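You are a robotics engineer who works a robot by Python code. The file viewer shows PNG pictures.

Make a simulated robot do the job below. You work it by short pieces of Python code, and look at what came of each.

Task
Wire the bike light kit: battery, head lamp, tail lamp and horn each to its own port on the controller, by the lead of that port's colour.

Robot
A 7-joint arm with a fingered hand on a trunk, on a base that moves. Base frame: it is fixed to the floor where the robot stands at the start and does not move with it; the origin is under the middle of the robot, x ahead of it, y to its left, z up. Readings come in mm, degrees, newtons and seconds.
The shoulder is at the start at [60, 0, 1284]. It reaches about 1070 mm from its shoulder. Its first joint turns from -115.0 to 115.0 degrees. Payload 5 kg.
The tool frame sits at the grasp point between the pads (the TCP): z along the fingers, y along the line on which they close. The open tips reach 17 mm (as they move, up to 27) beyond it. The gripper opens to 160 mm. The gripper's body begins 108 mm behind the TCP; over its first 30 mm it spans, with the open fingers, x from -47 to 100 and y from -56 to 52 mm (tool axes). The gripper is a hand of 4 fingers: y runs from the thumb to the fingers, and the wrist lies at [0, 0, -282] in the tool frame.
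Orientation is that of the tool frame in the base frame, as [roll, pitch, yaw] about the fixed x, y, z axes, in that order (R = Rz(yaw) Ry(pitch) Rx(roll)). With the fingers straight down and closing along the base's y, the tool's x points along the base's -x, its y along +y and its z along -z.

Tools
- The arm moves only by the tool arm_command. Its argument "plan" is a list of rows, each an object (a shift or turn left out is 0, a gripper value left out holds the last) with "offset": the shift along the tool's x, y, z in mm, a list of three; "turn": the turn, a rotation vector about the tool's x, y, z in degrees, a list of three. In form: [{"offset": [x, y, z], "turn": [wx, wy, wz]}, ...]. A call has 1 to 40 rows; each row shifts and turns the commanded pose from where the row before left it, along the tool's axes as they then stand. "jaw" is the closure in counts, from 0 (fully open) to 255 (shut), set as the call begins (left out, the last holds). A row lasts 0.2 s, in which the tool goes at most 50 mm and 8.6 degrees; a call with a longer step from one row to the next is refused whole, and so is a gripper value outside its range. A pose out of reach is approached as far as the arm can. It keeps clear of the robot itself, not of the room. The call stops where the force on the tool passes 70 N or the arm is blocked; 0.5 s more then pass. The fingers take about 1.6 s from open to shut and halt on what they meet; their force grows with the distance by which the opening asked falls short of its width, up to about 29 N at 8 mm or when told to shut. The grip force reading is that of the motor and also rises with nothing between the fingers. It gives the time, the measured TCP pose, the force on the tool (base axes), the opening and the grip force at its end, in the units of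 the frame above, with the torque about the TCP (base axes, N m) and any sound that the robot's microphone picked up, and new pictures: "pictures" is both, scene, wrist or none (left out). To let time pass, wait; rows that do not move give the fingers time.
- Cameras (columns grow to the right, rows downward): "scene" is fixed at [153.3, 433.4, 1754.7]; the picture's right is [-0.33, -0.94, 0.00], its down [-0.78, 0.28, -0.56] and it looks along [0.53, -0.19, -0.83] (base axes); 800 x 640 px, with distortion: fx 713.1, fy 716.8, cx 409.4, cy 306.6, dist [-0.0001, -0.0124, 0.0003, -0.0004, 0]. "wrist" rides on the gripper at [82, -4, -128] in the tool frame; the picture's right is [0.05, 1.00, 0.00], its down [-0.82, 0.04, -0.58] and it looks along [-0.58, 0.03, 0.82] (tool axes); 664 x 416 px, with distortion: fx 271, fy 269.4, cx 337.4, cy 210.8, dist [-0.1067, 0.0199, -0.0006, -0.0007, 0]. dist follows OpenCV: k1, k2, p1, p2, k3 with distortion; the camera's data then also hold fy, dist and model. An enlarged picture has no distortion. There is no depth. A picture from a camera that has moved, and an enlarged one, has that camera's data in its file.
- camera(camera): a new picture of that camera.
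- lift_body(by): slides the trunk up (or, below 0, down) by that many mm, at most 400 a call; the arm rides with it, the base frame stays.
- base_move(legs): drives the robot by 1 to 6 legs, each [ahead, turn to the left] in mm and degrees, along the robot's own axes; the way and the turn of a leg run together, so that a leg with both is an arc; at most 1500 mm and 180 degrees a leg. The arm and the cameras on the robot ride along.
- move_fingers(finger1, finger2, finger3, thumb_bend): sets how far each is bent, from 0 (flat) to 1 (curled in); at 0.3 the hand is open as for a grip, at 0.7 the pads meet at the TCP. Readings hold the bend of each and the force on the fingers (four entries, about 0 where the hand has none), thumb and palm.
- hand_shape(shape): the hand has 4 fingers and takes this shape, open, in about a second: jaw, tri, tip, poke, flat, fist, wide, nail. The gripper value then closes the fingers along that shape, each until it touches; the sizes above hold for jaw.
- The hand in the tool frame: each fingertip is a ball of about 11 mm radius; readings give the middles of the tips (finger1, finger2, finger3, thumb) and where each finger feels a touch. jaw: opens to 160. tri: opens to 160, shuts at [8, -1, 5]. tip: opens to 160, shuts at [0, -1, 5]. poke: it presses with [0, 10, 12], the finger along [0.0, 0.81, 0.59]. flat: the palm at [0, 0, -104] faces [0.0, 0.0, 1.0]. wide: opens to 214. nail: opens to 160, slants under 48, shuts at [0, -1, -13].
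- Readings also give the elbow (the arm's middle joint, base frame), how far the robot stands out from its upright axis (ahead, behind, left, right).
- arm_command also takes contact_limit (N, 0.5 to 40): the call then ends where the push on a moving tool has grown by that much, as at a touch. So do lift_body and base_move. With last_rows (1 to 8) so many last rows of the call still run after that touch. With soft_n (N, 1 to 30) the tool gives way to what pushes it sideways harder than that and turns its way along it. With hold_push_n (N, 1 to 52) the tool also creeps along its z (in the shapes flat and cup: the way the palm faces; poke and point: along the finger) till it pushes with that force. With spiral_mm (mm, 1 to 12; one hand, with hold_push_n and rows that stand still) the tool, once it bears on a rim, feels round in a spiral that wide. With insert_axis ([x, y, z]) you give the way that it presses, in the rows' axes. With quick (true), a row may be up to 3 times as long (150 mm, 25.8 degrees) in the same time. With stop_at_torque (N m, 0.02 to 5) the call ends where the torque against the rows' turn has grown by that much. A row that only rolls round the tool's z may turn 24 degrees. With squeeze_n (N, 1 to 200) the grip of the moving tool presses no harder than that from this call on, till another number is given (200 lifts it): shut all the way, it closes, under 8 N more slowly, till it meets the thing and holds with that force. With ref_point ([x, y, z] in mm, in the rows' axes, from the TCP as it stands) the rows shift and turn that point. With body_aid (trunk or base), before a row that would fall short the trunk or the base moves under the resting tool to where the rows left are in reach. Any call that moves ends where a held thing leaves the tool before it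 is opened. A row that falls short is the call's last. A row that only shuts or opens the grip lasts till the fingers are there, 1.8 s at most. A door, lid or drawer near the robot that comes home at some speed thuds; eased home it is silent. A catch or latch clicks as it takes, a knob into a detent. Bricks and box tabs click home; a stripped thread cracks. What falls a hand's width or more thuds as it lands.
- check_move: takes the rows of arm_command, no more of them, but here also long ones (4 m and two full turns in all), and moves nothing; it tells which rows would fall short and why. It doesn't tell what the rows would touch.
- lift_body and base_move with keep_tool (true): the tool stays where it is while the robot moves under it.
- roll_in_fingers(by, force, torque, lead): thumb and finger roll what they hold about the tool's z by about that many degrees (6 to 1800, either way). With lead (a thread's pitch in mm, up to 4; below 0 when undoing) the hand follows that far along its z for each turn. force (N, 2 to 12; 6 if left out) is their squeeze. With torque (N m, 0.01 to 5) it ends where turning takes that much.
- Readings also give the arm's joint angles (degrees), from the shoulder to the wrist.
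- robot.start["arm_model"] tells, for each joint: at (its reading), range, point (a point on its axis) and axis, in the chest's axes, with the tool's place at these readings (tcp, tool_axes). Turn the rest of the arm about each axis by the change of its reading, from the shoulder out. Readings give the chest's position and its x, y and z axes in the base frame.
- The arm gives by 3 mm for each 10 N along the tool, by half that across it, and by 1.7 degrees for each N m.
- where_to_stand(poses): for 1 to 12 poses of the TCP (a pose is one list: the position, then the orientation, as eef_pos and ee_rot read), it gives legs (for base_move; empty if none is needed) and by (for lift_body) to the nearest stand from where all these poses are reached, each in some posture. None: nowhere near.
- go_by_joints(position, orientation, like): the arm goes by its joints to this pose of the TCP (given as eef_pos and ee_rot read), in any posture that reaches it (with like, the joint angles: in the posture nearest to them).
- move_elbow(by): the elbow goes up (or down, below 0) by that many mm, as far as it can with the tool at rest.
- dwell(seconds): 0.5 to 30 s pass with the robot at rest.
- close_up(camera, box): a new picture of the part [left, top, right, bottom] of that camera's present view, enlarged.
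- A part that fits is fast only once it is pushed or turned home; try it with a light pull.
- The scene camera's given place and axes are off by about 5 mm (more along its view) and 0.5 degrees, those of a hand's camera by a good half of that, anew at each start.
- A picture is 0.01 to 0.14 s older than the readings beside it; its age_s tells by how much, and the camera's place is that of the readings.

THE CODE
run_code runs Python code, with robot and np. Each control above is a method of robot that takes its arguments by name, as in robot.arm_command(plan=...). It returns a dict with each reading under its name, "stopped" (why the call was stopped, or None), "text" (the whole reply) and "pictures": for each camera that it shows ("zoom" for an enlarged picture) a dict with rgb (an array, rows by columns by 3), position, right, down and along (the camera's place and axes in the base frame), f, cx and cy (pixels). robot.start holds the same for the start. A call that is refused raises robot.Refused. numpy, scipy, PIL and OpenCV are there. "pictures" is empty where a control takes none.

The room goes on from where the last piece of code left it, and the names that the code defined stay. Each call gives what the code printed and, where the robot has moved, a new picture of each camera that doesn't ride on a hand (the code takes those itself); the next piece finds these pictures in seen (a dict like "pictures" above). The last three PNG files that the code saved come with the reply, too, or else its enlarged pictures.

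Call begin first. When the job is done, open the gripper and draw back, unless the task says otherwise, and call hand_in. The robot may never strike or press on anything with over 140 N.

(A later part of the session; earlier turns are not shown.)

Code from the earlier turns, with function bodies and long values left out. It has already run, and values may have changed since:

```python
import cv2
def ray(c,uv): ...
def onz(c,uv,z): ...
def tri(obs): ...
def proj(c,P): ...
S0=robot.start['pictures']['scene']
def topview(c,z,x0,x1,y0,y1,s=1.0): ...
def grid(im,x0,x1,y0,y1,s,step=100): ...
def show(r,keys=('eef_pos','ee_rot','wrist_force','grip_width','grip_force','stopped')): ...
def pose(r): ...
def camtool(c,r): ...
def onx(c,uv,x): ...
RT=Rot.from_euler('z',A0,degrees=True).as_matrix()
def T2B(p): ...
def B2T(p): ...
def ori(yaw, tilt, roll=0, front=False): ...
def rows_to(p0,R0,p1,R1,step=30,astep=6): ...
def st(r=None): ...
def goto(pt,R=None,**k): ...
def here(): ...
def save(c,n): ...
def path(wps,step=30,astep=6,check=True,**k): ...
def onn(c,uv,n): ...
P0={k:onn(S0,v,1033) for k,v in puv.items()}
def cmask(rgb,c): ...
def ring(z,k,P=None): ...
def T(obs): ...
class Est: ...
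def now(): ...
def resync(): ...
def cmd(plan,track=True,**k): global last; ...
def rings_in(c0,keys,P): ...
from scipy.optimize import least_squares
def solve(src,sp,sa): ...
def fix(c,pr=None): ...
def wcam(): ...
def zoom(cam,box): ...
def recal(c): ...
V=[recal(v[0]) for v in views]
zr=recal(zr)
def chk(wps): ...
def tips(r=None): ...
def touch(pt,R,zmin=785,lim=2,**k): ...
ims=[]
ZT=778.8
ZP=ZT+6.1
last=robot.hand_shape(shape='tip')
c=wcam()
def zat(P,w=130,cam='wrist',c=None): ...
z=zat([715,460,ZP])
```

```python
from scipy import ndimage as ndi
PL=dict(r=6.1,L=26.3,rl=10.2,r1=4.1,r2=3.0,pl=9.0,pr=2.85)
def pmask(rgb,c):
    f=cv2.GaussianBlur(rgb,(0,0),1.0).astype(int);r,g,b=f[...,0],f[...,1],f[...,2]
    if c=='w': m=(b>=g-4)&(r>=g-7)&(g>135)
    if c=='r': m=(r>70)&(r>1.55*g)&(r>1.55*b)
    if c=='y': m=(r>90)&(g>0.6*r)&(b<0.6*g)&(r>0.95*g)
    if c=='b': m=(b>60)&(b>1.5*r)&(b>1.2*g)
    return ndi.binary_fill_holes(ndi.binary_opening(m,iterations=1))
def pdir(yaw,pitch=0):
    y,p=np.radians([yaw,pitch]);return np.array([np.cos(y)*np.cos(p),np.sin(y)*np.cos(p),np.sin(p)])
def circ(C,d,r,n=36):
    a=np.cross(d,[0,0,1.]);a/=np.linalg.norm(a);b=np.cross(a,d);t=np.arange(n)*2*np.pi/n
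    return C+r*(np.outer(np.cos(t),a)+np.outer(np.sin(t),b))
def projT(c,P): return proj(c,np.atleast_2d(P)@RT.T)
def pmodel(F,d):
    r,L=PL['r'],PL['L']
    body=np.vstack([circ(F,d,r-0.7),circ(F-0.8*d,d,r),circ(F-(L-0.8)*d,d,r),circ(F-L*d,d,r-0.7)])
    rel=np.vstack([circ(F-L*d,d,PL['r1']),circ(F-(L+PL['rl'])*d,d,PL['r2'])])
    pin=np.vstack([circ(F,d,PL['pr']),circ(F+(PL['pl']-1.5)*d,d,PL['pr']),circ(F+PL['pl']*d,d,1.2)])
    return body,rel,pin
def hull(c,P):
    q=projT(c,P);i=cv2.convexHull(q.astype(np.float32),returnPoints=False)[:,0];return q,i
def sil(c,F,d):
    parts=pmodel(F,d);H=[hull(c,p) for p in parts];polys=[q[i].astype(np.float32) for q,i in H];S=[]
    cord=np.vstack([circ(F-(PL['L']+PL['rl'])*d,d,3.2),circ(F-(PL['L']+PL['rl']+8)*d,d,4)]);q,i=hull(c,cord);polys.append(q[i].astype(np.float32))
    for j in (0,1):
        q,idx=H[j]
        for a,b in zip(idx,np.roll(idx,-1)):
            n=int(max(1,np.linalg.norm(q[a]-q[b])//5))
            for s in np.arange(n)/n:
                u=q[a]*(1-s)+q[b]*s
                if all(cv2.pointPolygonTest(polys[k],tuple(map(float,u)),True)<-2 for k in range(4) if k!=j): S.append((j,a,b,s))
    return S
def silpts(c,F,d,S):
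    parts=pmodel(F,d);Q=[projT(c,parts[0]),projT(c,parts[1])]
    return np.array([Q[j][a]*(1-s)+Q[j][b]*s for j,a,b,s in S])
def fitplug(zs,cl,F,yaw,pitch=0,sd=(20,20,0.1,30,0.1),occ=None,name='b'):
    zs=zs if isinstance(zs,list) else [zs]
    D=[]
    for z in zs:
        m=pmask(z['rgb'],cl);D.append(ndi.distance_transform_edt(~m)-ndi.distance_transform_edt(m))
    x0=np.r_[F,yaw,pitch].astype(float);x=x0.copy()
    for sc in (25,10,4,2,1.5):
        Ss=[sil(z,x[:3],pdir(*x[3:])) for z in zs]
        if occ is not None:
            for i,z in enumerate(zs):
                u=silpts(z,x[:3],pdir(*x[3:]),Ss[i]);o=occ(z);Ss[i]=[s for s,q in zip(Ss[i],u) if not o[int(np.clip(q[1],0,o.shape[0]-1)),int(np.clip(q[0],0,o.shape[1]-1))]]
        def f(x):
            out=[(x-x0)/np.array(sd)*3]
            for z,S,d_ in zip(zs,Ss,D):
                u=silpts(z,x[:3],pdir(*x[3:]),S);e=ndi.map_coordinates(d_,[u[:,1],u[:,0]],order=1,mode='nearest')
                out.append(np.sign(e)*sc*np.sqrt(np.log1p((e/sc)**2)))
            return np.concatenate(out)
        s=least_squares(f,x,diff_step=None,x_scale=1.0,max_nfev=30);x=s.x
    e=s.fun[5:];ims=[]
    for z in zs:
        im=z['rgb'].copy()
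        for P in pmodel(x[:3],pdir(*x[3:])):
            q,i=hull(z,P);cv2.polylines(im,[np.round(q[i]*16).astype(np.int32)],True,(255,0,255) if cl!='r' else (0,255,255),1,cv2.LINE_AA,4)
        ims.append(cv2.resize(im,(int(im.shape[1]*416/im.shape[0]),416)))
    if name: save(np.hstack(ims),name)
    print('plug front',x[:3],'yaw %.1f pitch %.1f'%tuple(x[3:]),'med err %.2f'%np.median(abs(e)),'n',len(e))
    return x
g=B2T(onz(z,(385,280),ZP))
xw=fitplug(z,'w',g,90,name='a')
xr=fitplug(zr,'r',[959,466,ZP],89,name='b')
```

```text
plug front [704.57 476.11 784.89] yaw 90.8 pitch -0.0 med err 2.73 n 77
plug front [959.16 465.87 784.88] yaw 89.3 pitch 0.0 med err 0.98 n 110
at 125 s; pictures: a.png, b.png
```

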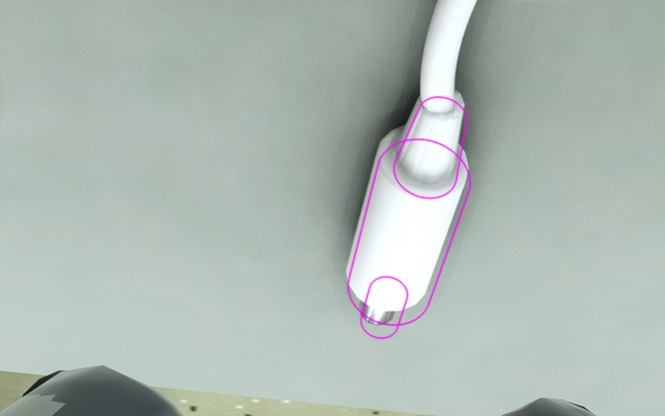

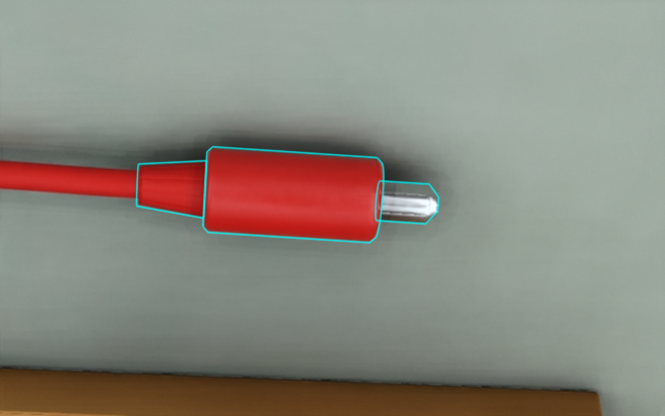

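```python
print(z['rgb'][230,340:470:6].tolist()); print(z['rgb'][120:200:5,392].tolist())
PL.update(r=6.0,L=26.0,rl=10.0)
def pmask(rgb,c):
    f=cv2.GaussianBlur(rgb,(0,0),1.0).astype(int);r,g,b=f[...,0],f[...,1],f[...,2]
    if c=='w': m=((b>=g-1)&(r>=g-5)&(g>150))|(g>215)
    if c=='r': m=(r>70)&(r>1.55*g)&(r>1.55*b)
    if c=='y': m=(r>90)&(g>0.6*r)&(b<0.6*g)&(r>0.95*g)
    if c=='b': m=(b>60)&(b>1.5*r)&(b>1.2*g)
    return ndi.binary_fill_holes(ndi.binary_opening(m,iterations=1))
xw=fitplug(z,'w',g,90,name='a')
save((pmask(z['rgb'],'w')*255).astype(np.uint8),'b')
```

```text
[[131, 143, 137], [114, 125, 119], [92, 101, 95], [192, 199, 195], [206, 213, 210], [223, 228, 228], [234, 242, 244], [244, 252, 255], [248, 254, 254], [253, 255, 255], [253, 255, 255], [253, 253, 255], [254, 255, 255], [252, 253, 253], [252, 254, 254], [253, 255, 255], [250, 254, 255], [245, 254, 255], [133, 145, 139], [146, 160, 152], [155, 171, 161], [166, 180, 171]]
[[49, 53, 49], [46, 51, 47], [113, 119, 114], [144, 152, 149], [122, 129, 127], [126, 133, 131], [134, 140, 136], [148, 155, 153], [158, 166, 164], [170, 178, 178], [179, 188, 188], [198, 206, 207], [205, 211, 213], [218, 225, 225], [233, 241, 242], [235, 243, 247]]
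plug front [705.51 475.78 784.89] yaw 90.5 pitch -0.0 med err 2.47 n 77
at 125 s; pictures: a.png, b.png
```

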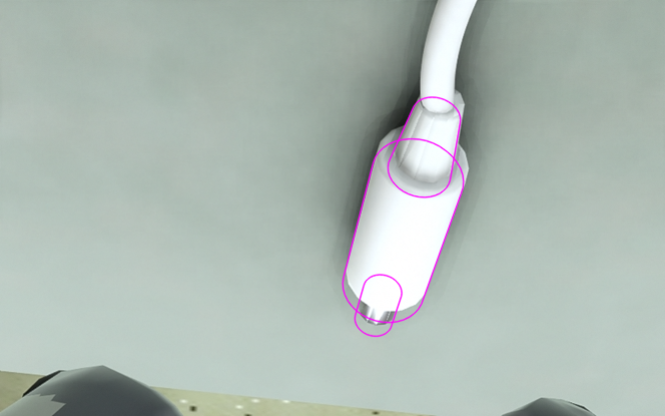

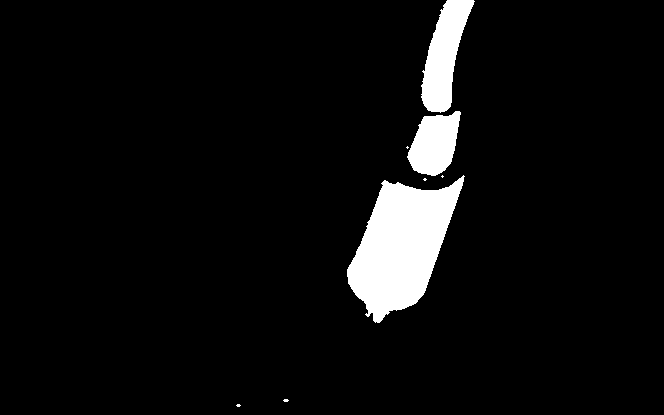

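```python
def draw(zs,x,name,colr=(255,0,255),extra=None):
    ims=[]
    for z in zs:
        im=z['rgb'].copy()
        for P in pmodel(x[:3],pdir(*x[3:])):
            q,i=hull(z,P);cv2.polylines(im,[np.round(q[i]*16).astype(np.int32)],True,colr,1,cv2.LINE_AA,4)
        if extra: extra(z,im)
        ims.append(cv2.resize(im,(int(im.shape[1]*416/im.shape[0]),416)))
    save(np.hstack(ims),name)
def refine(zs,x0,sd=(20,20,0.1,30,0.1),occ=None,name='b',ks=(18,14,10,6,4,3),prior=None,colr=(255,0,255)):
    zs=zs if isinstance(zs,list) else [zs];x=np.array(x0,float);x0=np.array(prior if prior is not None else x0,float)
    Is=[cv2.GaussianBlur(z['rgb'].astype(np.float32),(0,0),1.0) for z in zs]
    for k in ks:
        dat=[]
        for z,I in zip(zs,Is):
            d=pdir(*x[3:]);S=sil(z,x[:3],d);u=silpts(z,x[:3],d,S)
            u2=silpts(z,x[:3],d,[(j,a,b,s+0.01) for j,a,b,s in S]);tn=u2-u;tn/=np.linalg.norm(tn,axis=1)[:,None]+1e-12;nn=np.c_[tn[:,1],-tn[:,0]]
            ss=np.arange(-k-1,k+1.01,0.5);P=u[:,None]+ss[None,:,None]*nn[:,None]
            prof=np.stack([ndi.map_coordinates(I[...,ch],[P[...,1],P[...,0]],order=1,mode='nearest') for ch in range(3)],-1)
            G=np.linalg.norm(prof[:,4:]-prof[:,:-4],axis=-1);s2=ss[2:-2];G=G*np.exp(-(s2/(1.5*k))**2)
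            j=G.argmax(1);ok=G.max(1)>10
            if occ is not None:
                o=occ(z);ok&=~o[np.clip(u[:,1],0,o.shape[0]-1).astype(int),np.clip(u[:,0],0,o.shape[1]-1).astype(int)]
            dat.append((z,[s for s,o in zip(S,ok) if o],(u+s2[j][:,None]*nn)[ok],nn[ok]))
        sc=max(1,k/4)
        def f(x):
            out=[(x-x0)/np.array(sd)*3]
            for z,S,tg,nn in dat:
                e=((silpts(z,x[:3],pdir(*x[3:]),S)-tg)*nn).sum(1);out.append(np.sign(e)*sc*np.sqrt(np.log1p((e/sc)**2)))
            return np.concatenate(out)
        s=least_squares(f,x,max_nfev=15);x=s.x
    if name: draw(zs,x,name,colr)
    print('refined front',x[:3],'yaw %.1f pitch %.1f'%tuple(x[3:]),'med err %.2f'%np.median(abs(s.fun[5:])),'n',len(s.fun)-5)
    return x
xw=refine(z,xw,name='a');xr=refine(zr,xr,name='b',colr=(0,255,255))
```

```text
refined front [705.47 473.09 784.88] yaw 90.5 pitch -0.0 med err 0.45 n 78
refined front [959.18 465.79 784.87] yaw 89.3 pitch 0.0 med err 0.46 n 108
at 125 s; pictures: a.png, b.png
```

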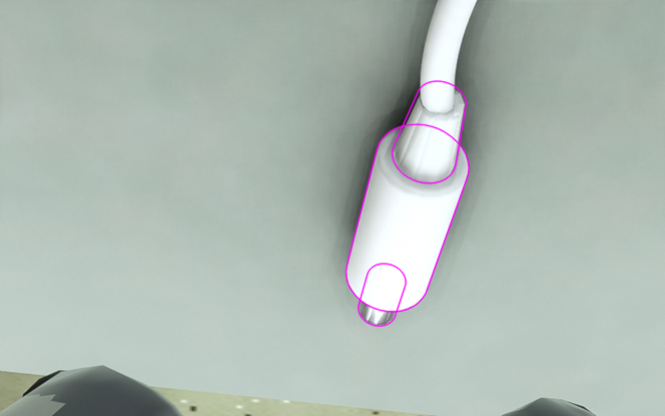

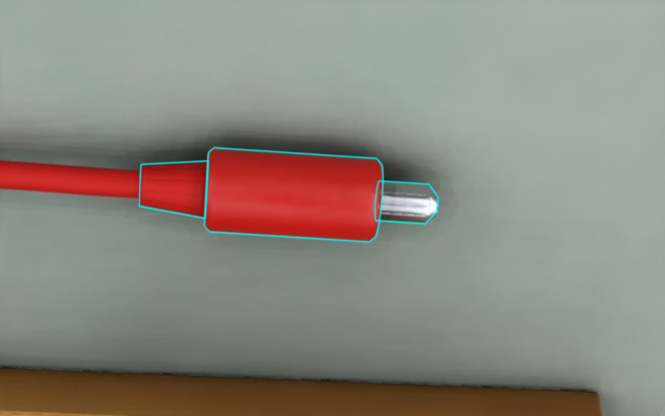

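```python
def pre(x,tilt=30,delta=7,back=17,h=812,jaw=None):
    d=pdir(x[3]);R=ori(x[3]+delta,tilt);G=x[:3]-back*d
    tcp=G-B2T(R@np.array([0,-0.5,5.]));tcp[2]=h
    k={} if jaw is None else {'jaw':jaw}
    goto(tcp,R,step=10,**k);return tcp
def fs(): print('w',last['grip_width'],'gf',last['grip_force'],'ff',last['finger forces'],'tips',last['fingertips'][1],last['fingertips'][3],'touch',last.get('touch'),'F',B2T(last['wrist_force']))
tcp=pre(xw,jaw=215);st()
goto([tcp[0],tcp[1],795],step=1.5,contact_limit=2);st();fs()
z1=zoom('wrist',[270,140,400,222])
cmd([{}],jaw=255,squeeze_n=12);cmd([{}]*3);st();fs()
z2=zoom('wrist',[270,140,400,222])
p=here();goto(p+[0,0,25],step=5);st();fs()
z3=zoom('wrist',[270,140,400,222])
last=robot.dwell(seconds=3);fs()
z4=zoom('wrist',[270,140,400,222])
save(np.vstack([np.hstack([z1['rgb'],z2['rgb']]),np.hstack([z3['rgb'],z4['rgb']])]),'a')
```

```text
t 126.3 T [706.92 453.24 812.4 ] rot [-179.6, 29.9, -66.6] F [-1.18 -0.5   0.4 ] w 24.1 gf 0.1 J [37.3, 42.5, 71.7, 117.4, -30.6, 43.4, -159.4] stop None
t 128.9 T [707.25 452.94 800.1 ] rot [-179.6, 29.9, -66.6] F [ 0.43 -0.33  0.5 ] w 24.2 gf 0.0 J [37.2, 45.3, 72.1, 117.7, -35.2, 42.6, -155.8] stop stopped in row 11: the force on the tool changed by as much as was asked; the commanded pose now lies on the row's line, as far along as the tool got
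   >> touch: [-, -, -, [8.4, -28.2, 18.1]]
   >> stopped in row 11: the force on the tool changed by as much as was asked; the commanded pose now lies on the row's line, as far along as the tool got
w 24.2 gf 0.0 ff [0.1, 0.0, 0.0, 0.0, 0.7, 0.1] tips [-0.3, 22.4, 5.8] [-0.3, -24.5, 3.1] touch [None, None, None, [8.4, -28.2, 18.1]] F [ 0.43 -0.33  0.5 ]
t 131.3 T [706.66 452.69 800.5 ] rot [-179.7, 29.9, -66.7] F [0.36 0.52 2.1 ] w 0.0 gf 5.2 J [37.3, 45.3, 72.2, 117.8, -35.2, 42.7, -155.8] stop None
   >> touch: [-, [3.0, 3.4, 10.2], -, [3.5, -6.2, 11.1]]
w 0.0 gf 5.2 ff [0.1, 4.3, 0.1, 0.0, 4.3, 0.0] tips [0.3, 9.9, 6.2] [-0.4, -13.4, 4.8] touch [None, [3.0, 3.4, 10.2], None, [3.5, -6.2, 11.1]] F [0.36 0.52 2.1 ]
t 132.8 T [706.82 454.73 825.6 ] rot [-179.7, 29.9, -66.7] F [ 0.03  0.1  -0.1 ] w 0.0 gf 11.9 J [38.9, 43.8, 75.1, 116.8, -34.4, 46.0, -156.8] stop None
w 0.0 gf 11.9 ff [0.0, 0.1, 0.0, 0.0, 0.0, 0.0] tips [-0.3, 6.3, 4.9] [0.6, -9.7, 2.4] touch None F [ 0.03  0.1  -0.1 ]
w 0.0 gf 11.9 ff [0.0, 0.1, 0.0, 0.0, 0.0, 0.0] tips [-0.3, 6.3, 4.9] [0.6, -9.7, 2.4] touch None F [ 0.62 -0.38 -0.5 ]
at 136 s; pictures: scene, a.png
```

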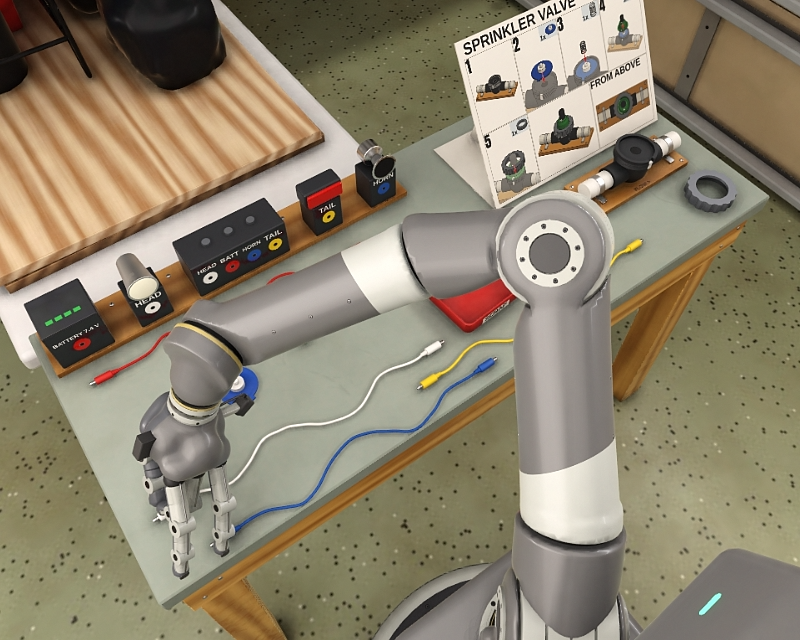

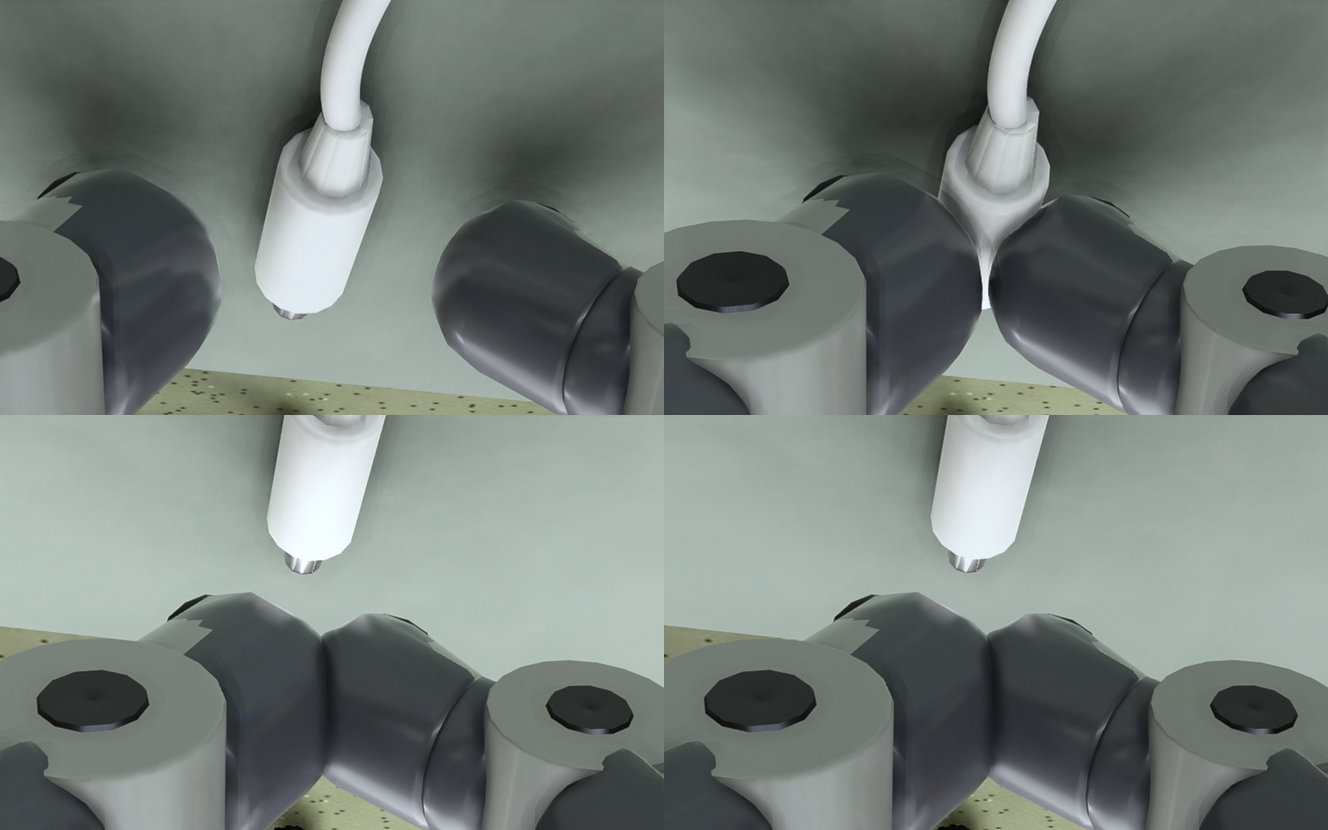

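```python
goto(here()+[0,0,15],jaw=200)
last=robot.hand_shape(shape='nail')
goto([706,456,815],ori(100,0),jaw=212);st();fs()
z=zat([705,460,ZP]);xw=refine(z,xw,name='b')
def npre(x,tilt=0,delta=0,back=17,h=786,jaw=None,roll=0):
    d=pdir(x[3]);R=ori(x[3]+delta,tilt,roll);G=x[:3]-back*d
    tcp=G-B2T(R@np.array([0,-1,-7.]));tcp[2]=h
    k={} if jaw is None else {'jaw':jaw}
    goto(tcp,R,step=10,**k);return tcp
tcp=npre(xw,delta=12);st()
cmd([{}]*4,hold_push_n=3);st();fs()
z1=zoom('wrist',[270,150,400,232])
cmd([{}]*4,jaw=255,squeeze_n=5,hold_push_n=3);st();fs()
z2=zoom('wrist',[270,150,400,232])
p=here();goto(p+[0,0,24],step=8);st();fs()
z3=zoom('wrist',[270,150,400,232])
last=robot.dwell(seconds=3);fs()
z4=zoom('wrist',[270,150,400,232])
save(np.vstack([np.hstack([z1['rgb'],z2['rgb']]),np.hstack([z3['rgb'],z4['rgb']])]),'a')
```

```text
t 139.0 T [704.51 456.11 815.5 ] rot [-180.0, 0.2, -64.1] F [-0.88 -0.17  0.  ] w 65.9 gf 0.1 J [10.0, 33.8, 57.7, 106.6, -52.1, 68.5, -147.0] stop None
w 65.9 gf 0.1 ff [0.1, 0.0, 0.1, 0.0, 0.1, 0.1] tips [-0.6, 33.6, -9.8] [-0.3, -53.4, 3.7] touch None F [-0.88 -0.17  0.  ]
refined front [707.25 471.29 784.87] yaw 91.4 pitch -0.0 med err 0.39 n 111
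t 140.8 T [705.24 455.38 786.2 ] rot [179.9, 0.1, -60.7] F [ 0.37  0.21 -0.2 ] w 26.4 gf 0.1 J [8.8, 36.5, 56.1, 107.9, -54.3, 65.3, -147.3] stop None
t 141.9 T [704.96 455.15 783.1 ] rot [179.9, 0.2, -60.7] F [ 0.54 -0.67  0.5 ] w 26.4 gf 0.1 J [8.7, 36.7, 55.9, 108.1, -54.4, 64.8, -147.0] stop None
w 26.4 gf 0.1 ff [0.1, 0.0, 0.0, 0.1, 0.0, 0.0] tips [0.4, 24.3, -12.3] [-0.4, -26.8, -13.5] touch None F [ 0.54 -0.67  0.5 ]
t 144.8 T [703.55 454.93 782.  ] rot [179.5, 0.0, -60.8] F [-1.82 -0.94  4.4 ] w 3.1 gf 4.9 J [8.4, 37.0, 55.7, 107.7, -54.4, 65.5, -147.1] stop None
   >> touch: [[30.6, 108.7, 3.0], [0.8, 2.4, -4.8], -, [-3.8, -7.8, -5.2]]
w 3.1 gf 4.9 ff [3.4, 4.4, 0.0, 0.1, 5.8, 0.1] tips [-0.1, 9.6, -11.5] [-0.4, -17.6, -13.5] touch [[30.6, 108.7, 3.0], [0.8, 2.4, -4.8], None, [-3.8, -7.8, -5.2]] F [-1.82 -0.94  4.4 ]
t 145.9 T [705.51 454.16 806.4 ] rot [179.9, -0.1, -60.9] F [ 0.1  -0.03  0.4 ] w 2.9 gf 4.9 J [9.5, 34.8, 57.2, 106.8, -53.1, 68.0, -149.4] stop None
   >> touch: [-, [1.2, 3.1, -4.5], -, [-1.8, -7.8, -5.0]]
w 2.9 gf 4.9 ff [0.1, 4.7, 0.1, 0.0, 4.7, 0.1] tips [0.5, 9.9, -11.1] [-0.4, -17.6, -13.5] touch [None, [1.2, 3.1, -4.5], None, [-1.8, -7.8, -5.0]] F [ 0.1  -0.03  0.4 ]
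w 2.9 gf 4.9 ff [0.1, 4.5, 0.0, 0.1, 4.9, 0.0] tips [0.5, 9.9, -11.1] [-0.4, -17.6, -13.5] touch [None, [1.2, 3.6, -3.8], None, [-1.7, -7.5, -4.6]] F [ 0.9  -0.88 -0.4 ]
at 149 s; pictures: scene, b.png, a.png
```

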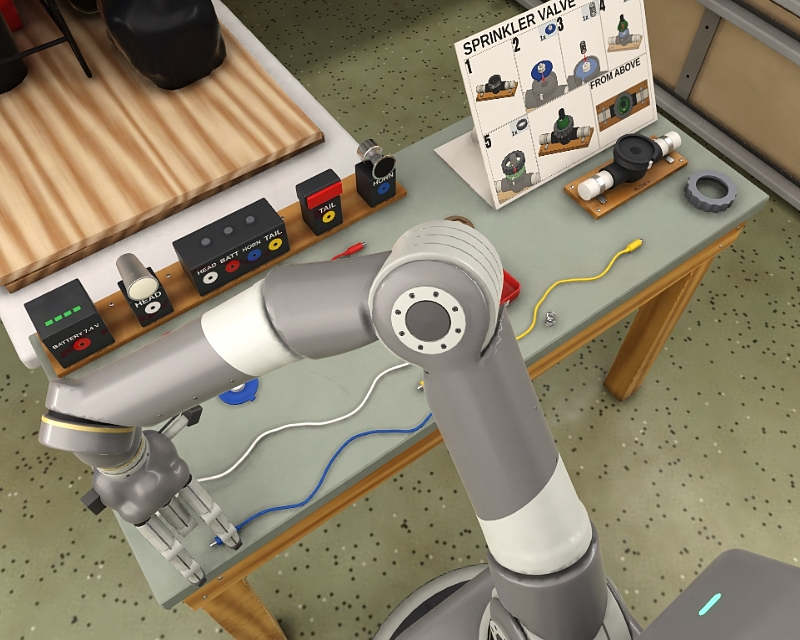

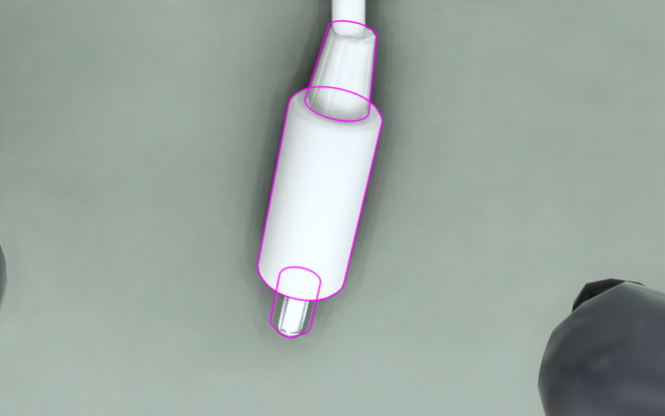

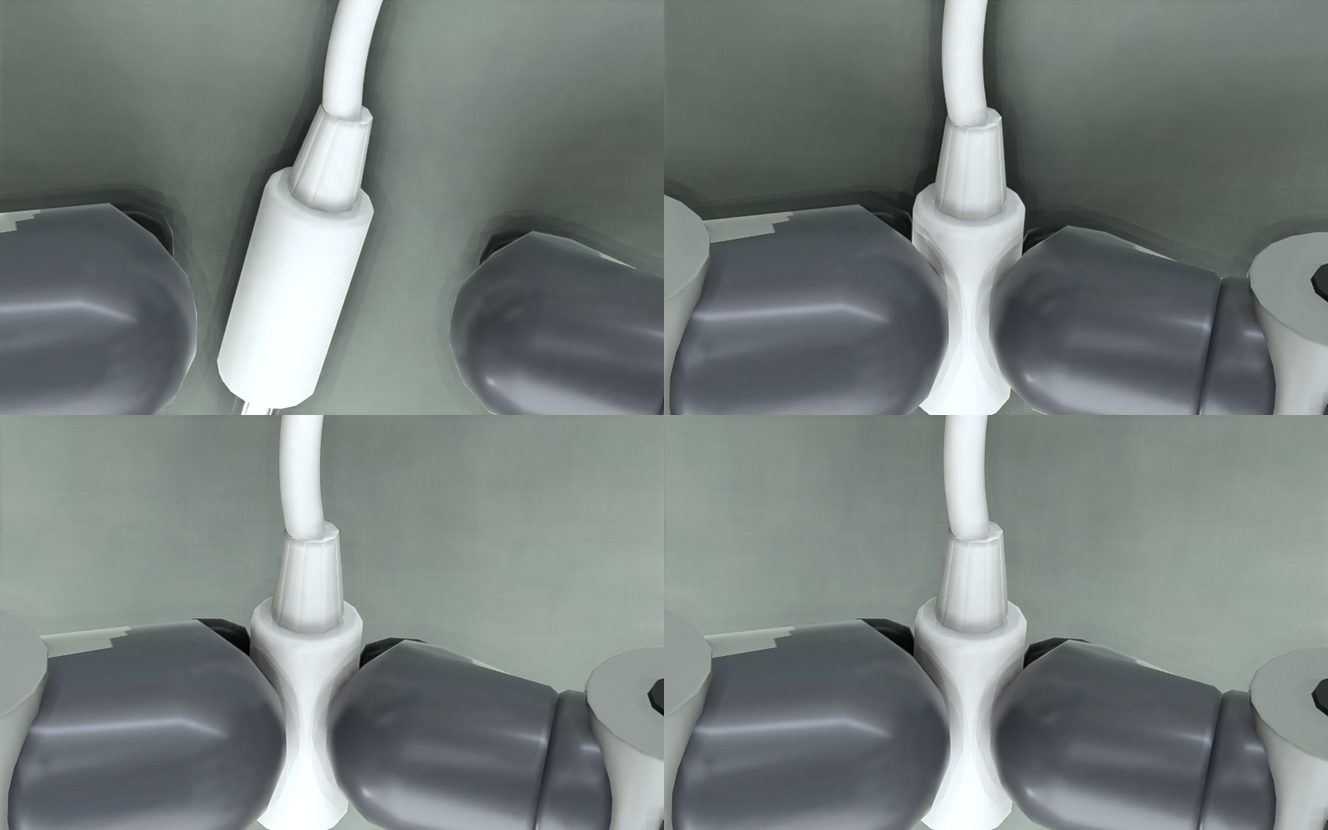

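```python
def face(c,uv,dn=0):
    p=onn(c,uv,1004+dn);return onn(c,uv,1004.2-(p[1]-190)*0.0115+dn)
print('ctrl',face(V[2],(218,213)),face(V[2],(408,222)),face(V[2],(235,158)),face(V[2],(403,163)))
print('batt',face(V[4],(300,215)),face(V[4],(396,218)),face(V[4],(305,158)),face(V[4],(388,160)))
print('head',face(V[3],(324,216)),face(V[3],(386,218)))
print('tail',face(V[1],(249,218)),face(V[1],(315,220)))
print('horn',face(V[0],(267,218)),face(V[0],(329,219)))
print('lamp ctr',*T([(V[4],(214,231)),(V[3],(356,239))]))
print('horn mouth',*T([(V[0],(294,240)),(V[2],(13,216))]))
print('lens UR',*T([(V[0],(391,255)),(V[1],(238,245))]),'UL',*T([(V[0],(468,257)),(V[1],(316,250))]))
print('solenoid top',*T([(V[1],(519,73)),(V[2],(282,48)),(V[3],(67,51))]))
print('board corner',*T([(V[0],(256,159)),(V[1],(138,153)),(V[2],(25,150))]))
big=lambda c,b:cv2.resize(c['rgb'][b[1]:b[3],b[0]:b[2]],None,fx=3,fy=3,interpolation=cv2.INTER_CUBIC)
save(np.vstack([np.hstack([big(V[0],(250,150,480,300)),big(V[1],(210,150,440,300))]),np.hstack([big(V[3],(260,150,490,300)),big(V[4],(180,150,410,300))])]),'a')
save(zat(here()+[0,0,70],w=240,cam='scene'),'b')
save(wcam(),'c');print(last['fingertips'])
```

```text
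ctrl [1005.25   98.4   863.24] [1003.37  261.61  866.21] [1005.26   97.48  795.91] [1003.32  266.69  794.71]
batt [1001.62  414.28  865.21] [1000.67  496.36  864.89] [1001.64  412.74  796.7 ] [1000.67  496.06  794.66]
head [1002.79  312.96  862.02] [1002.16  366.71  862.19]
tail [1006.5   -10.62  865.05] [1005.85   46.73  864.56]
horn [1007.83 -127.    858.98] [1007.22  -72.92  857.89]
lamp ctr [1011.29  341.03  879.01] [0.08 0.08]
horn mouth [1012.7  -101.96  874.41] [2.36 2.36]
lens UR [1017.95  -18.62  885.79] [0.16 0.16] UL [1014.87   48.94  888.16] [0.69 0.69]
solenoid top [875.79 164.29 841.53] [0.28 1.01 0.87]
board corner [1009.2  -150.88  786.19] [0.47 0.36 0.24]
[[29.0, 100.0, 1.7], [0.5, 9.9, -11.1], [-30.0, 99.9, 1.9], [-0.4, -17.6, -13.5]]
at 149 s; pictures: a.png, b.png, c.png
```

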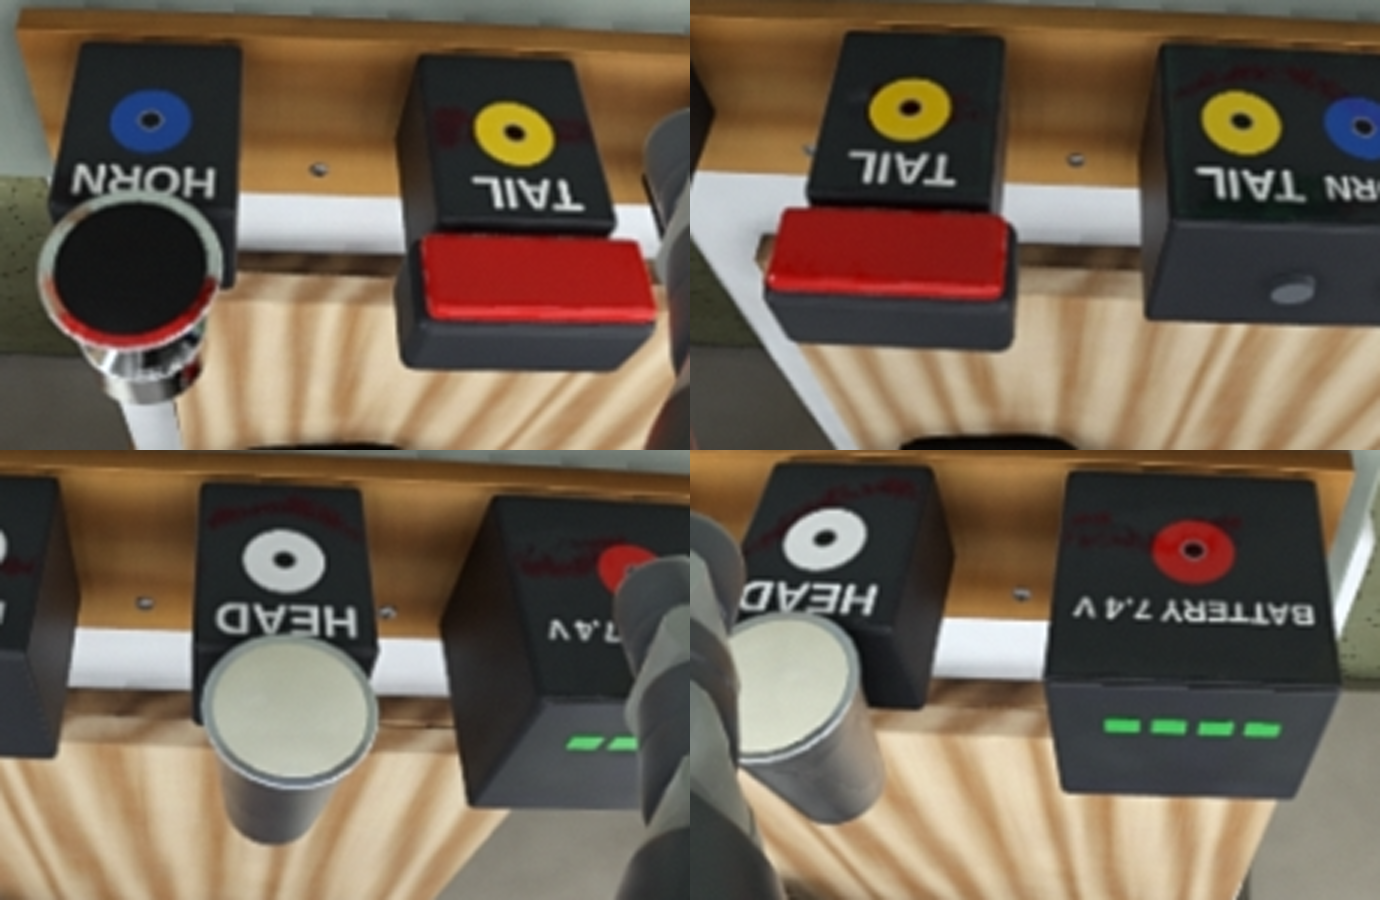

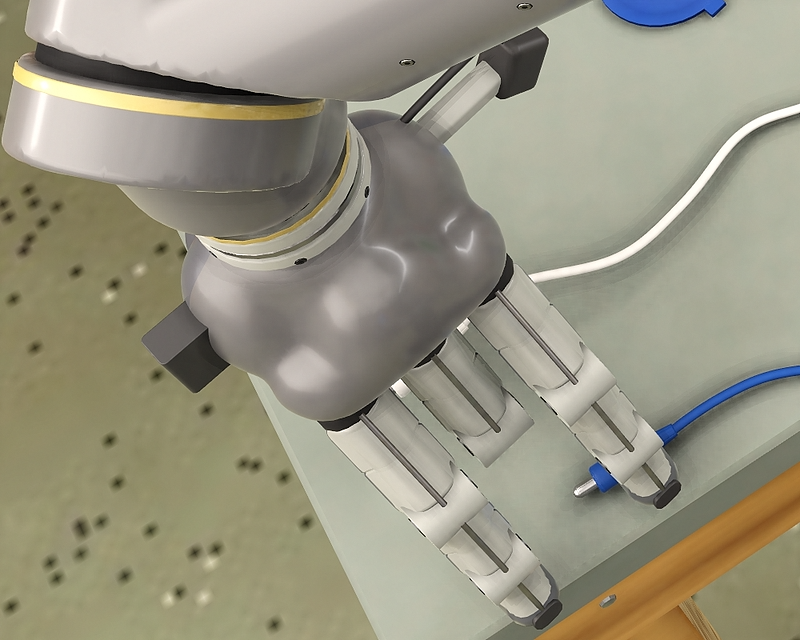

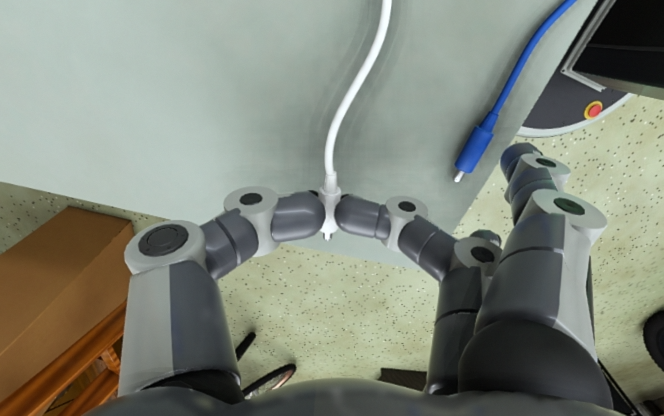

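```python
ims=[]
def hz(): return zoom('wrist',[260,165,400,253])
ims.append(hz()['rgb'])
for s in (10,16):
    cmd([{}]*5,jaw=255,squeeze_n=s);fs();print(last['fingertips'],last['bend']);ims.append(hz()['rgb'])
last=robot.move_fingers(finger1=0,finger3=0);fs();print(last['fingertips'],last['bend'],last['shape'])
last=robot.dwell(seconds=3);fs();print(last['fingertips'],last['bend'])
ims.append(hz()['rgb'])
save(np.vstack([np.hstack(ims[:2]),np.hstack(ims[2:])]),'a')
```

```text
w 1.9 gf 9.4 ff [0.1, 9.1, 0.1, 0.1, 9.0, 0.0] tips [0.5, 9.9, -11.1] [0.6, -17.5, -12.9] touch [None, [1.7, 3.2, -2.9], None, [-0.6, -8.0, -3.5]] F [ 0.34  0.11 -0.5 ]
[[30.6, 95.0, 3.5], [0.5, 9.9, -11.1], [-30.6, 93.9, 3.9], [0.6, -17.5, -12.9]] [0.27, 0.74, 0.27, 0.59]
w 1.8 gf 15.5 ff [0.0, 13.6, 0.1, 0.0, 13.4, 0.1] tips [0.5, 9.9, -11.1] [0.6, -17.5, -12.9] touch [None, [1.0, 3.4, -3.1], None, [0.4, -8.1, -2.9]] F [ 0.43 -0.33 -0.5 ]
[[30.6, 95.0, 3.5], [0.5, 9.9, -11.1], [-30.4, 95.0, 3.7], [0.6, -17.5, -12.9]] [0.27, 0.74, 0.27, 0.59]
w 123.3 gf 13.8 ff [0.0, 13.6, 0.0, 0.0, 13.5, 0.0] tips [0.5, 9.9, -11.1] [0.6, -17.5, -12.9] touch [None, [1.4, 2.9, -3.1], None, [0.4, -7.7, -3.5]] F [-0.12 -0.07 -0.7 ]
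[[30.1, 118.1, -9.4], [0.5, 9.9, -11.1], [-29.8, 118.9, -9.7], [0.6, -17.5, -12.9]] [0.08, 0.74, 0.07, 0.59] fingers
w 126.2 gf 13.8 ff [0.0, 13.6, 0.0, 0.1, 13.5, 0.1] tips [0.5, 9.9, -11.1] [0.6, -17.5, -12.9] touch [None, [0.7, 2.3, -2.1], None, [0.3, -8.6, -2.9]] F [0.81 0.29 0.  ]
[[29.6, 120.6, -12.4], [0.5, 9.9, -11.1], [-29.5, 122.7, -13.2], [0.6, -17.5, -12.9]] [0.05, 0.74, 0.04, 0.59]
at 155 s; pictures: scene, a.png
```

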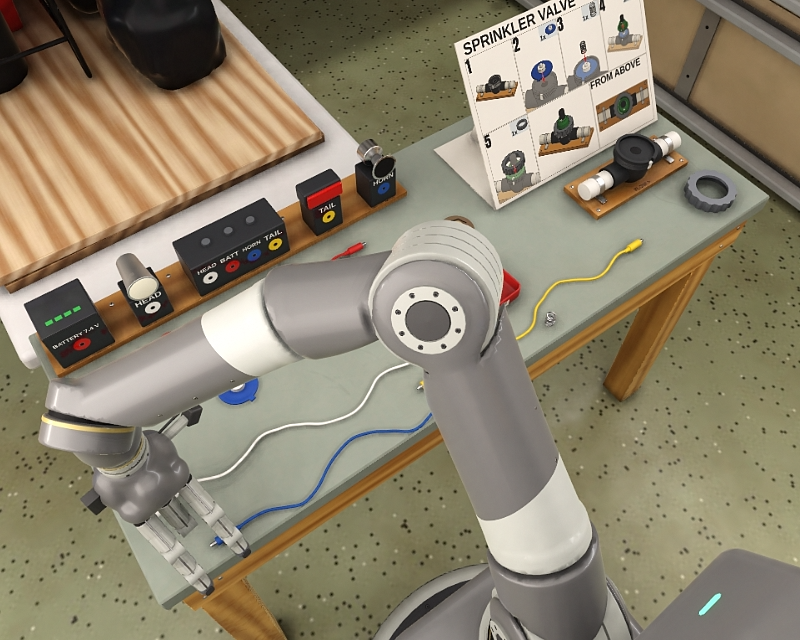

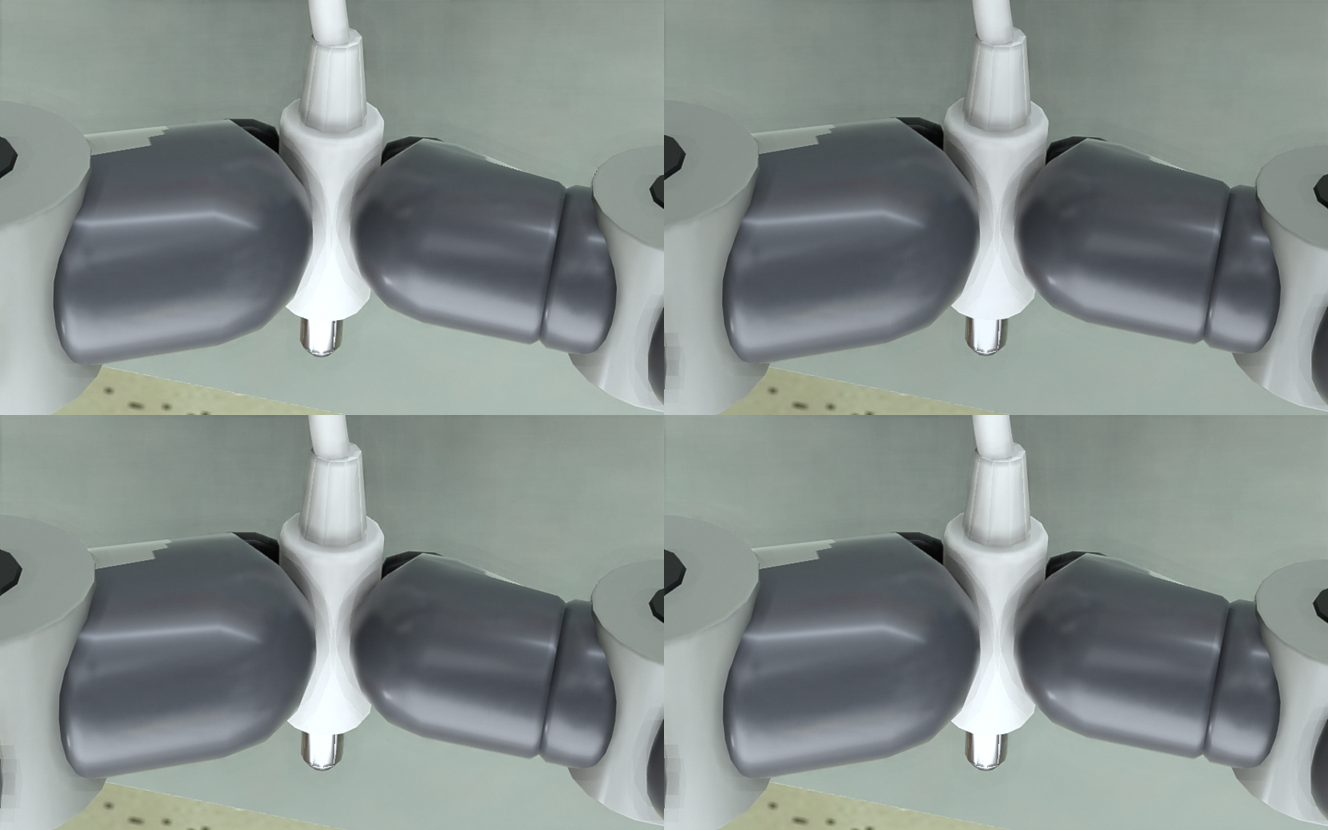

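```python
def occ(z):
    p,R=pose(last);m=np.zeros(z['rgb'].shape[:2],np.uint8)
    for i,rad,e in((1,12.0,[0,26,-14]),(3,13.5,[0,-24,-12])):
        t=np.array(last['fingertips'][i])
        for s in np.linspace(0,1,8):
            P=p+R@(t+s*np.array(e));u=proj(z,P)[0];dist=np.linalg.norm(P-z['position'])
            cv2.circle(m,(int(u[0]),int(u[1])),int(z['f']*rad/dist),1,-1)
    return m>0
def inhand(x):
    p,R=pose(last);return R.T@(T2B(x[:3])-p),R.T@T2B(pdir(*x[3:]))
def fromhand(Ft,dt,pr=None):
    p,R=pr or pose(last);d=B2T(R@dt);return np.r_[B2T(p+R@Ft),np.degrees(np.arctan2(d[1],d[0])),np.degrees(np.arcsin(d[2]))]
z=zoom('wrist',[280,168,390,246])
print(z['rgb'].shape)
x0=fromhand(np.array([-16.5,-2.3,-3.5]),np.array([-1.,0,0]))
x=refine(z,x0,sd=(5,5,5,5,5),occ=occ,name='a');Ft,dt=inhand(x);print(Ft,dt)
c=wcam();Ct=camtool(c,last)
for n,uv,xx in [('th IP',(250,199),13),('th MCP',(162,241),17),('f DIP',(407,206),12),('f PIP',(481,256),13)]: print(n,onx(Ct,uv,xx))
save(c,'b')
```

```text
(415, 664, 3)
refined front [703.85 470.44 808.32] yaw 103.7 pitch -0.0 med err 0.40 n 36
[-16.43  -2.35  -2.25] [-1.    0.01 -0.  ]
th IP [ 13.   -39.64 -20.46]
th MCP [ 17.   -62.01 -56.51]
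f DIP [ 12.    34.91 -19.14]
f PIP [ 13.    56.93 -53.67]
at 155 s; pictures: a.png, b.png
```

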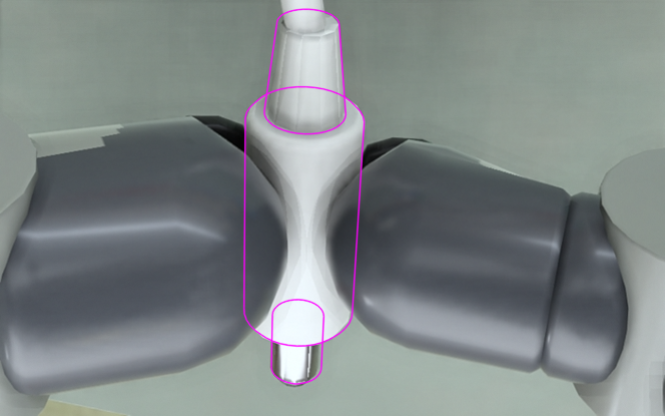

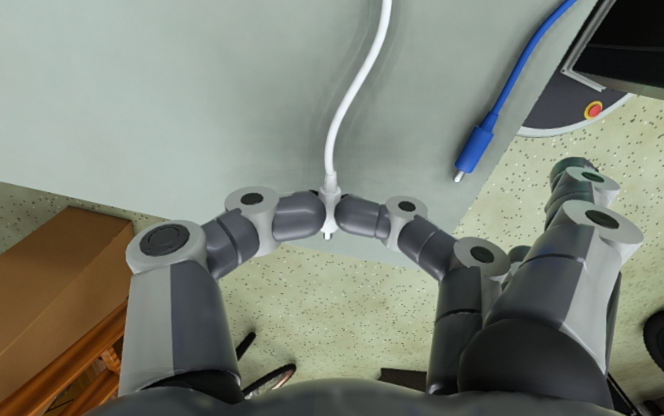

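```python
boxes=[(413,497,37),(311,366,36),(96,264,40),(-12,44,36),(-20,50,66),(-128,-73,36)]
circs=[(339,54,23),(-101,52,23)]
def d2(p,others=()):
    d=[np.hypot(max(a-p[0],0,p[0]-b),max(p[1]-h,0)) for a,b,h in boxes]+[np.hypot(p[0]-a,p[1]-b)-r for a,b,r in circs]
    return min(d)
def chain(js):
    return [np.array(a)*(1-s)+np.array(b)*s for a,b in zip(js,js[1:]) for s in np.linspace(0,1,10)]
f3=chain([(122,-13,12),(94,-38,14),(69,-68,15),(42,-108,20)]);palm=chain([(-46,-116,10),(42,-116,10)])
th=chain([(-17.5,-13,12.5),(-40,-21,14),(-62,-56,17)]);f2=chain([(10,-11,11),(35,-19,12.5),(57,-54,14)])
def w2(q,t,ro):
    y,z=q[0]+2.3,q[1]+2.5;r=np.radians(ro);return np.array([t+y*np.cos(r)+z*np.sin(r),y*np.sin(r)-z*np.cos(r)])
for k in ['bat','head','cH','cB','cN','cT','tail','horn']:
    t=P0[k][1];print(k,' | '.join('%d: %.0f %.0f'%(ro,min(d2(w2(q,t,ro))-q[2] for q in f3),min(d2(w2(q,t,ro))-q[2] for q in palm)) for ro in (0,10,15,20,25,30,35,40,45)))
print('neighbour left/right',' | '.join('%d: %.0f %.0f'%(ro,min(np.hypot(*(w2(q,0,ro)-[40,0]))-6-q[2] for q in f2),min(np.hypot(*(w2(q,0,ro)+[40,0]))-6-q[2] for q in th)) for ro in (0,10,15,20,25,30,35,40,45)))
print('thumb low',[round(min(w2(q,0,ro)[1]-q[2] for q in th)) for ro in (0,20,30,40,45)])
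```

```text
bat 0: 26 61 | 10: 27 40 | 15: 28 30 | 20: 29 19 | 25: 31 9 | 30: 33 -2 | 35: 36 -12 | 40: 39 -22 | 45: 42 -26
head 0: -14 27 | 10: -12 28 | 15: -7 28 | 20: 3 30 | 25: 10 32 | 30: 8 26 | 35: 6 18 | 40: 5 9 | 45: 5 -1
cH 0: -22 49 | 10: -28 54 | 15: -33 48 | 20: -32 42 | 25: -25 34 | 30: -18 26 | 35: -9 18 | 40: 1 9 | 45: 11 -1
cB 0: -13 63 | 10: -12 54 | 15: -9 48 | 20: -8 42 | 25: -2 34 | 30: 7 26 | 35: 16 18 | 40: 27 9 | 45: 38 3
cN 0: -14 63 | 10: -11 50 | 15: -5 39 | 20: 2 29 | 25: 10 18 | 30: 19 8 | 35: 28 -2 | 40: 35 -8 | 45: 39 -10
cT 0: -14 44 | 10: -13 29 | 15: -10 22 | 20: 0 16 | 25: 10 8 | 30: 19 0 | 35: 28 -8 | 40: 35 -10 | 45: 28 -10
tail 0: -14 37 | 10: -13 33 | 15: -10 31 | 20: 0 20 | 25: 7 10 | 30: 8 -1 | 35: 9 -11 | 40: 11 -22 | 45: 14 -28
horn 0: -15 29 | 10: -14 29 | 15: -14 30 | 20: -14 32 | 25: -13 33 | 30: -7 36 | 35: 2 38 | 40: 7 41 | 45: 7 44
neighbour left/right 0: -2 -2 | 10: 5 -8 | 15: 8 -12 | 20: 11 -15 | 25: 14 -19 | 30: 16 -17 | 35: 19 -14 | 40: 21 -11 | 45: 23 -7
thumb low [-2, -10, -17, -24, -28]
at 155 s; pictures: none, as the robot has not moved
```

```python
p=here();goto([p[0],p[1],786],step=8);goto([p[0],p[1],782.5],step=1.5,contact_limit=2);st();fs()
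cmd([{}],jaw=218);fs();print(last['shape'],last['fingertips'])
cmd([{}]*5);fs();print(last['shape'],last['fingertips'])
goto([p[0],p[1],812],step=8)
z=zat(x[:3]*[1,1,0]+[0,-12,ZP]);xw=refine(z,np.r_[x[:2],ZP,x[3],0],name='a')
def npre(x,delta=0,back=20.5,h=787,jaw=None,roll=0,front=False):
    d=pdir(x[3]);R=ori(x[3]+delta,0,roll,front);G=x[:3]-back*d
    tcp=G-B2T(R@np.array([0,-2,-3.]));tcp[2]=h
    k={} if jaw is None else {'jaw':jaw}
    goto(tcp,R,step=8,**k);return tcp
def grab(x,**k):
    global last
    tcp=npre(x,**k)
    goto([tcp[0],tcp[1],775],step=1.5,contact_limit=2);print('down',here());fs()
    cmd([{}]*4,jaw=255,squeeze_n=5,hold_push_n=3);print('shut',here());fs()
    goto(here()+[0,0,16],step=8);fs()
    cmd([{}]*5,jaw=255,squeeze_n=17)
    last=robot.move_fingers(finger1=0,finger3=0);last=robot.dwell(seconds=2);fs();print(last['fingertips'])
def held(name='b',colr=(255,0,255),F0=(-20.5,-2.3,-2.5),d0=(-1.,0,0)):
    z=zoom('wrist',[280,170,390,252])
    x=refine(z,fromhand(np.array(F0),np.array(d0)),sd=(5,5,5,5,5),occ=occ,name=name,colr=colr);Ft,dt=inhand(x);print('in hand',Ft,np.round(dt,3).tolist());return Ft,dt
grab(xw);Ft,dt=held()
```

```text
t 157.5 T [705.28 454.44 782.3 ] rot [179.8, -0.1, -60.9] F [-0.03 -0.1   1.3 ] w 126.2 gf 14.0 J [8.3, 36.7, 55.5, 107.9, -54.3, 65.2, -146.9] stop stopped in row 3: the force on the tool changed by as much as was asked; the commanded pose now lies on the row's line, as far along as the tool got
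   >> touch: [-, [0.1, 2.6, -3.1], -, [0.1, -7.7, -3.2]]
   >> stopped in row 3: the force on the tool changed by as much as was asked; the commanded pose now lies on the row's line, as far along as the tool got
w 126.2 gf 14.0 ff [0.0, 14.1, 0.0, 0.0, 14.3, 0.0] tips [0.5, 9.9, -11.1] [0.6, -17.5, -12.9] touch [None, [0.1, 2.6, -3.1], None, [0.1, -7.7, -3.2]] F [-0.03 -0.1   1.3 ]
w 22.7 gf 0.1 ff [0.1, 0.0, 0.1, 0.0, 0.0, 0.0] tips [-0.8, 22.1, -10.4] [-0.9, -25.0, -12.5] touch None F [ 0.01 -0.32  0.1 ]
nail [[29.8, 125.0, -15.0], [-0.8, 22.1, -10.4], [-29.7, 124.6, -14.8], [-0.9, -25.0, -12.5]]
w 22.6 gf 0.1 ff [0.0, 0.0, 0.0, 0.0, 0.0, 0.1] tips [-0.8, 22.1, -10.4] [-0.1, -24.0, -14.2] touch None F [-0.63 -0.03  0.3 ]
nail [[29.8, 125.0, -15.0], [-0.8, 22.1, -10.4], [-29.7, 124.6, -14.8], [-0.1, -24.0, -14.2]]
refined front [704.54 471.04 784.9 ] yaw 100.7 pitch -0.0 med err 0.45 n 110
down [708.52 450.82 778.1 ]
w 22.9 gf 0.1 ff [0.0, 0.2, 0.0, 0.0, 0.5, 0.1] tips [0.8, 21.7, -12.0] [-0.1, -24.0, -14.2] touch [None, None, None, [0.2, -23.8, -0.9]] F [0.21 0.36 1.4 ]
shut [705.99 452.16 778.7 ]
w 5.5 gf 5.4 ff [3.4, 3.6, 0.0, 0.0, 4.4, 0.0] tips [-0.3, 11.7, -11.9] [-0.3, -16.9, -14.1] touch [[32.5, 107.0, -1.0], [-0.1, 3.6, -9.7], None, [-0.2, -8.5, -8.9]] F [-2.69  0.03  2.6 ]
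w 5.3 gf 4.8 ff [0.0, 3.6, 0.1, 0.0, 3.6, 0.1] tips [-0.3, 11.7, -11.9] [-0.3, -16.9, -14.1] touch [None, [-0.4, 3.5, -9.2], None, [-0.1, -7.3, -9.6]] F [0.34 0.11 0.2 ]
w 130.4 gf 4.8 ff [0.0, 4.5, 0.0, 0.0, 4.8, 0.1] tips [0.4, 11.8, -10.9] [-0.3, -15.9, -13.8] touch [None, [-0.1, 3.8, -7.8], None, [-0.4, -6.8, -8.8]] F [ 0.76  0.1  -0.1 ]
[[30.5, 126.1, -16.2], [0.4, 11.8, -10.9], [-30.0, 125.7, -16.2], [-0.3, -15.9, -13.8]]
refined front [703.12 472.22 795.49] yaw 100.4 pitch 1.0 med err 0.60 n 43
in hand [-22.12  -1.68  -2.86] [-1.0, -0.008, -0.016]
at 171 s; pictures: scene, a.png, b.png
```

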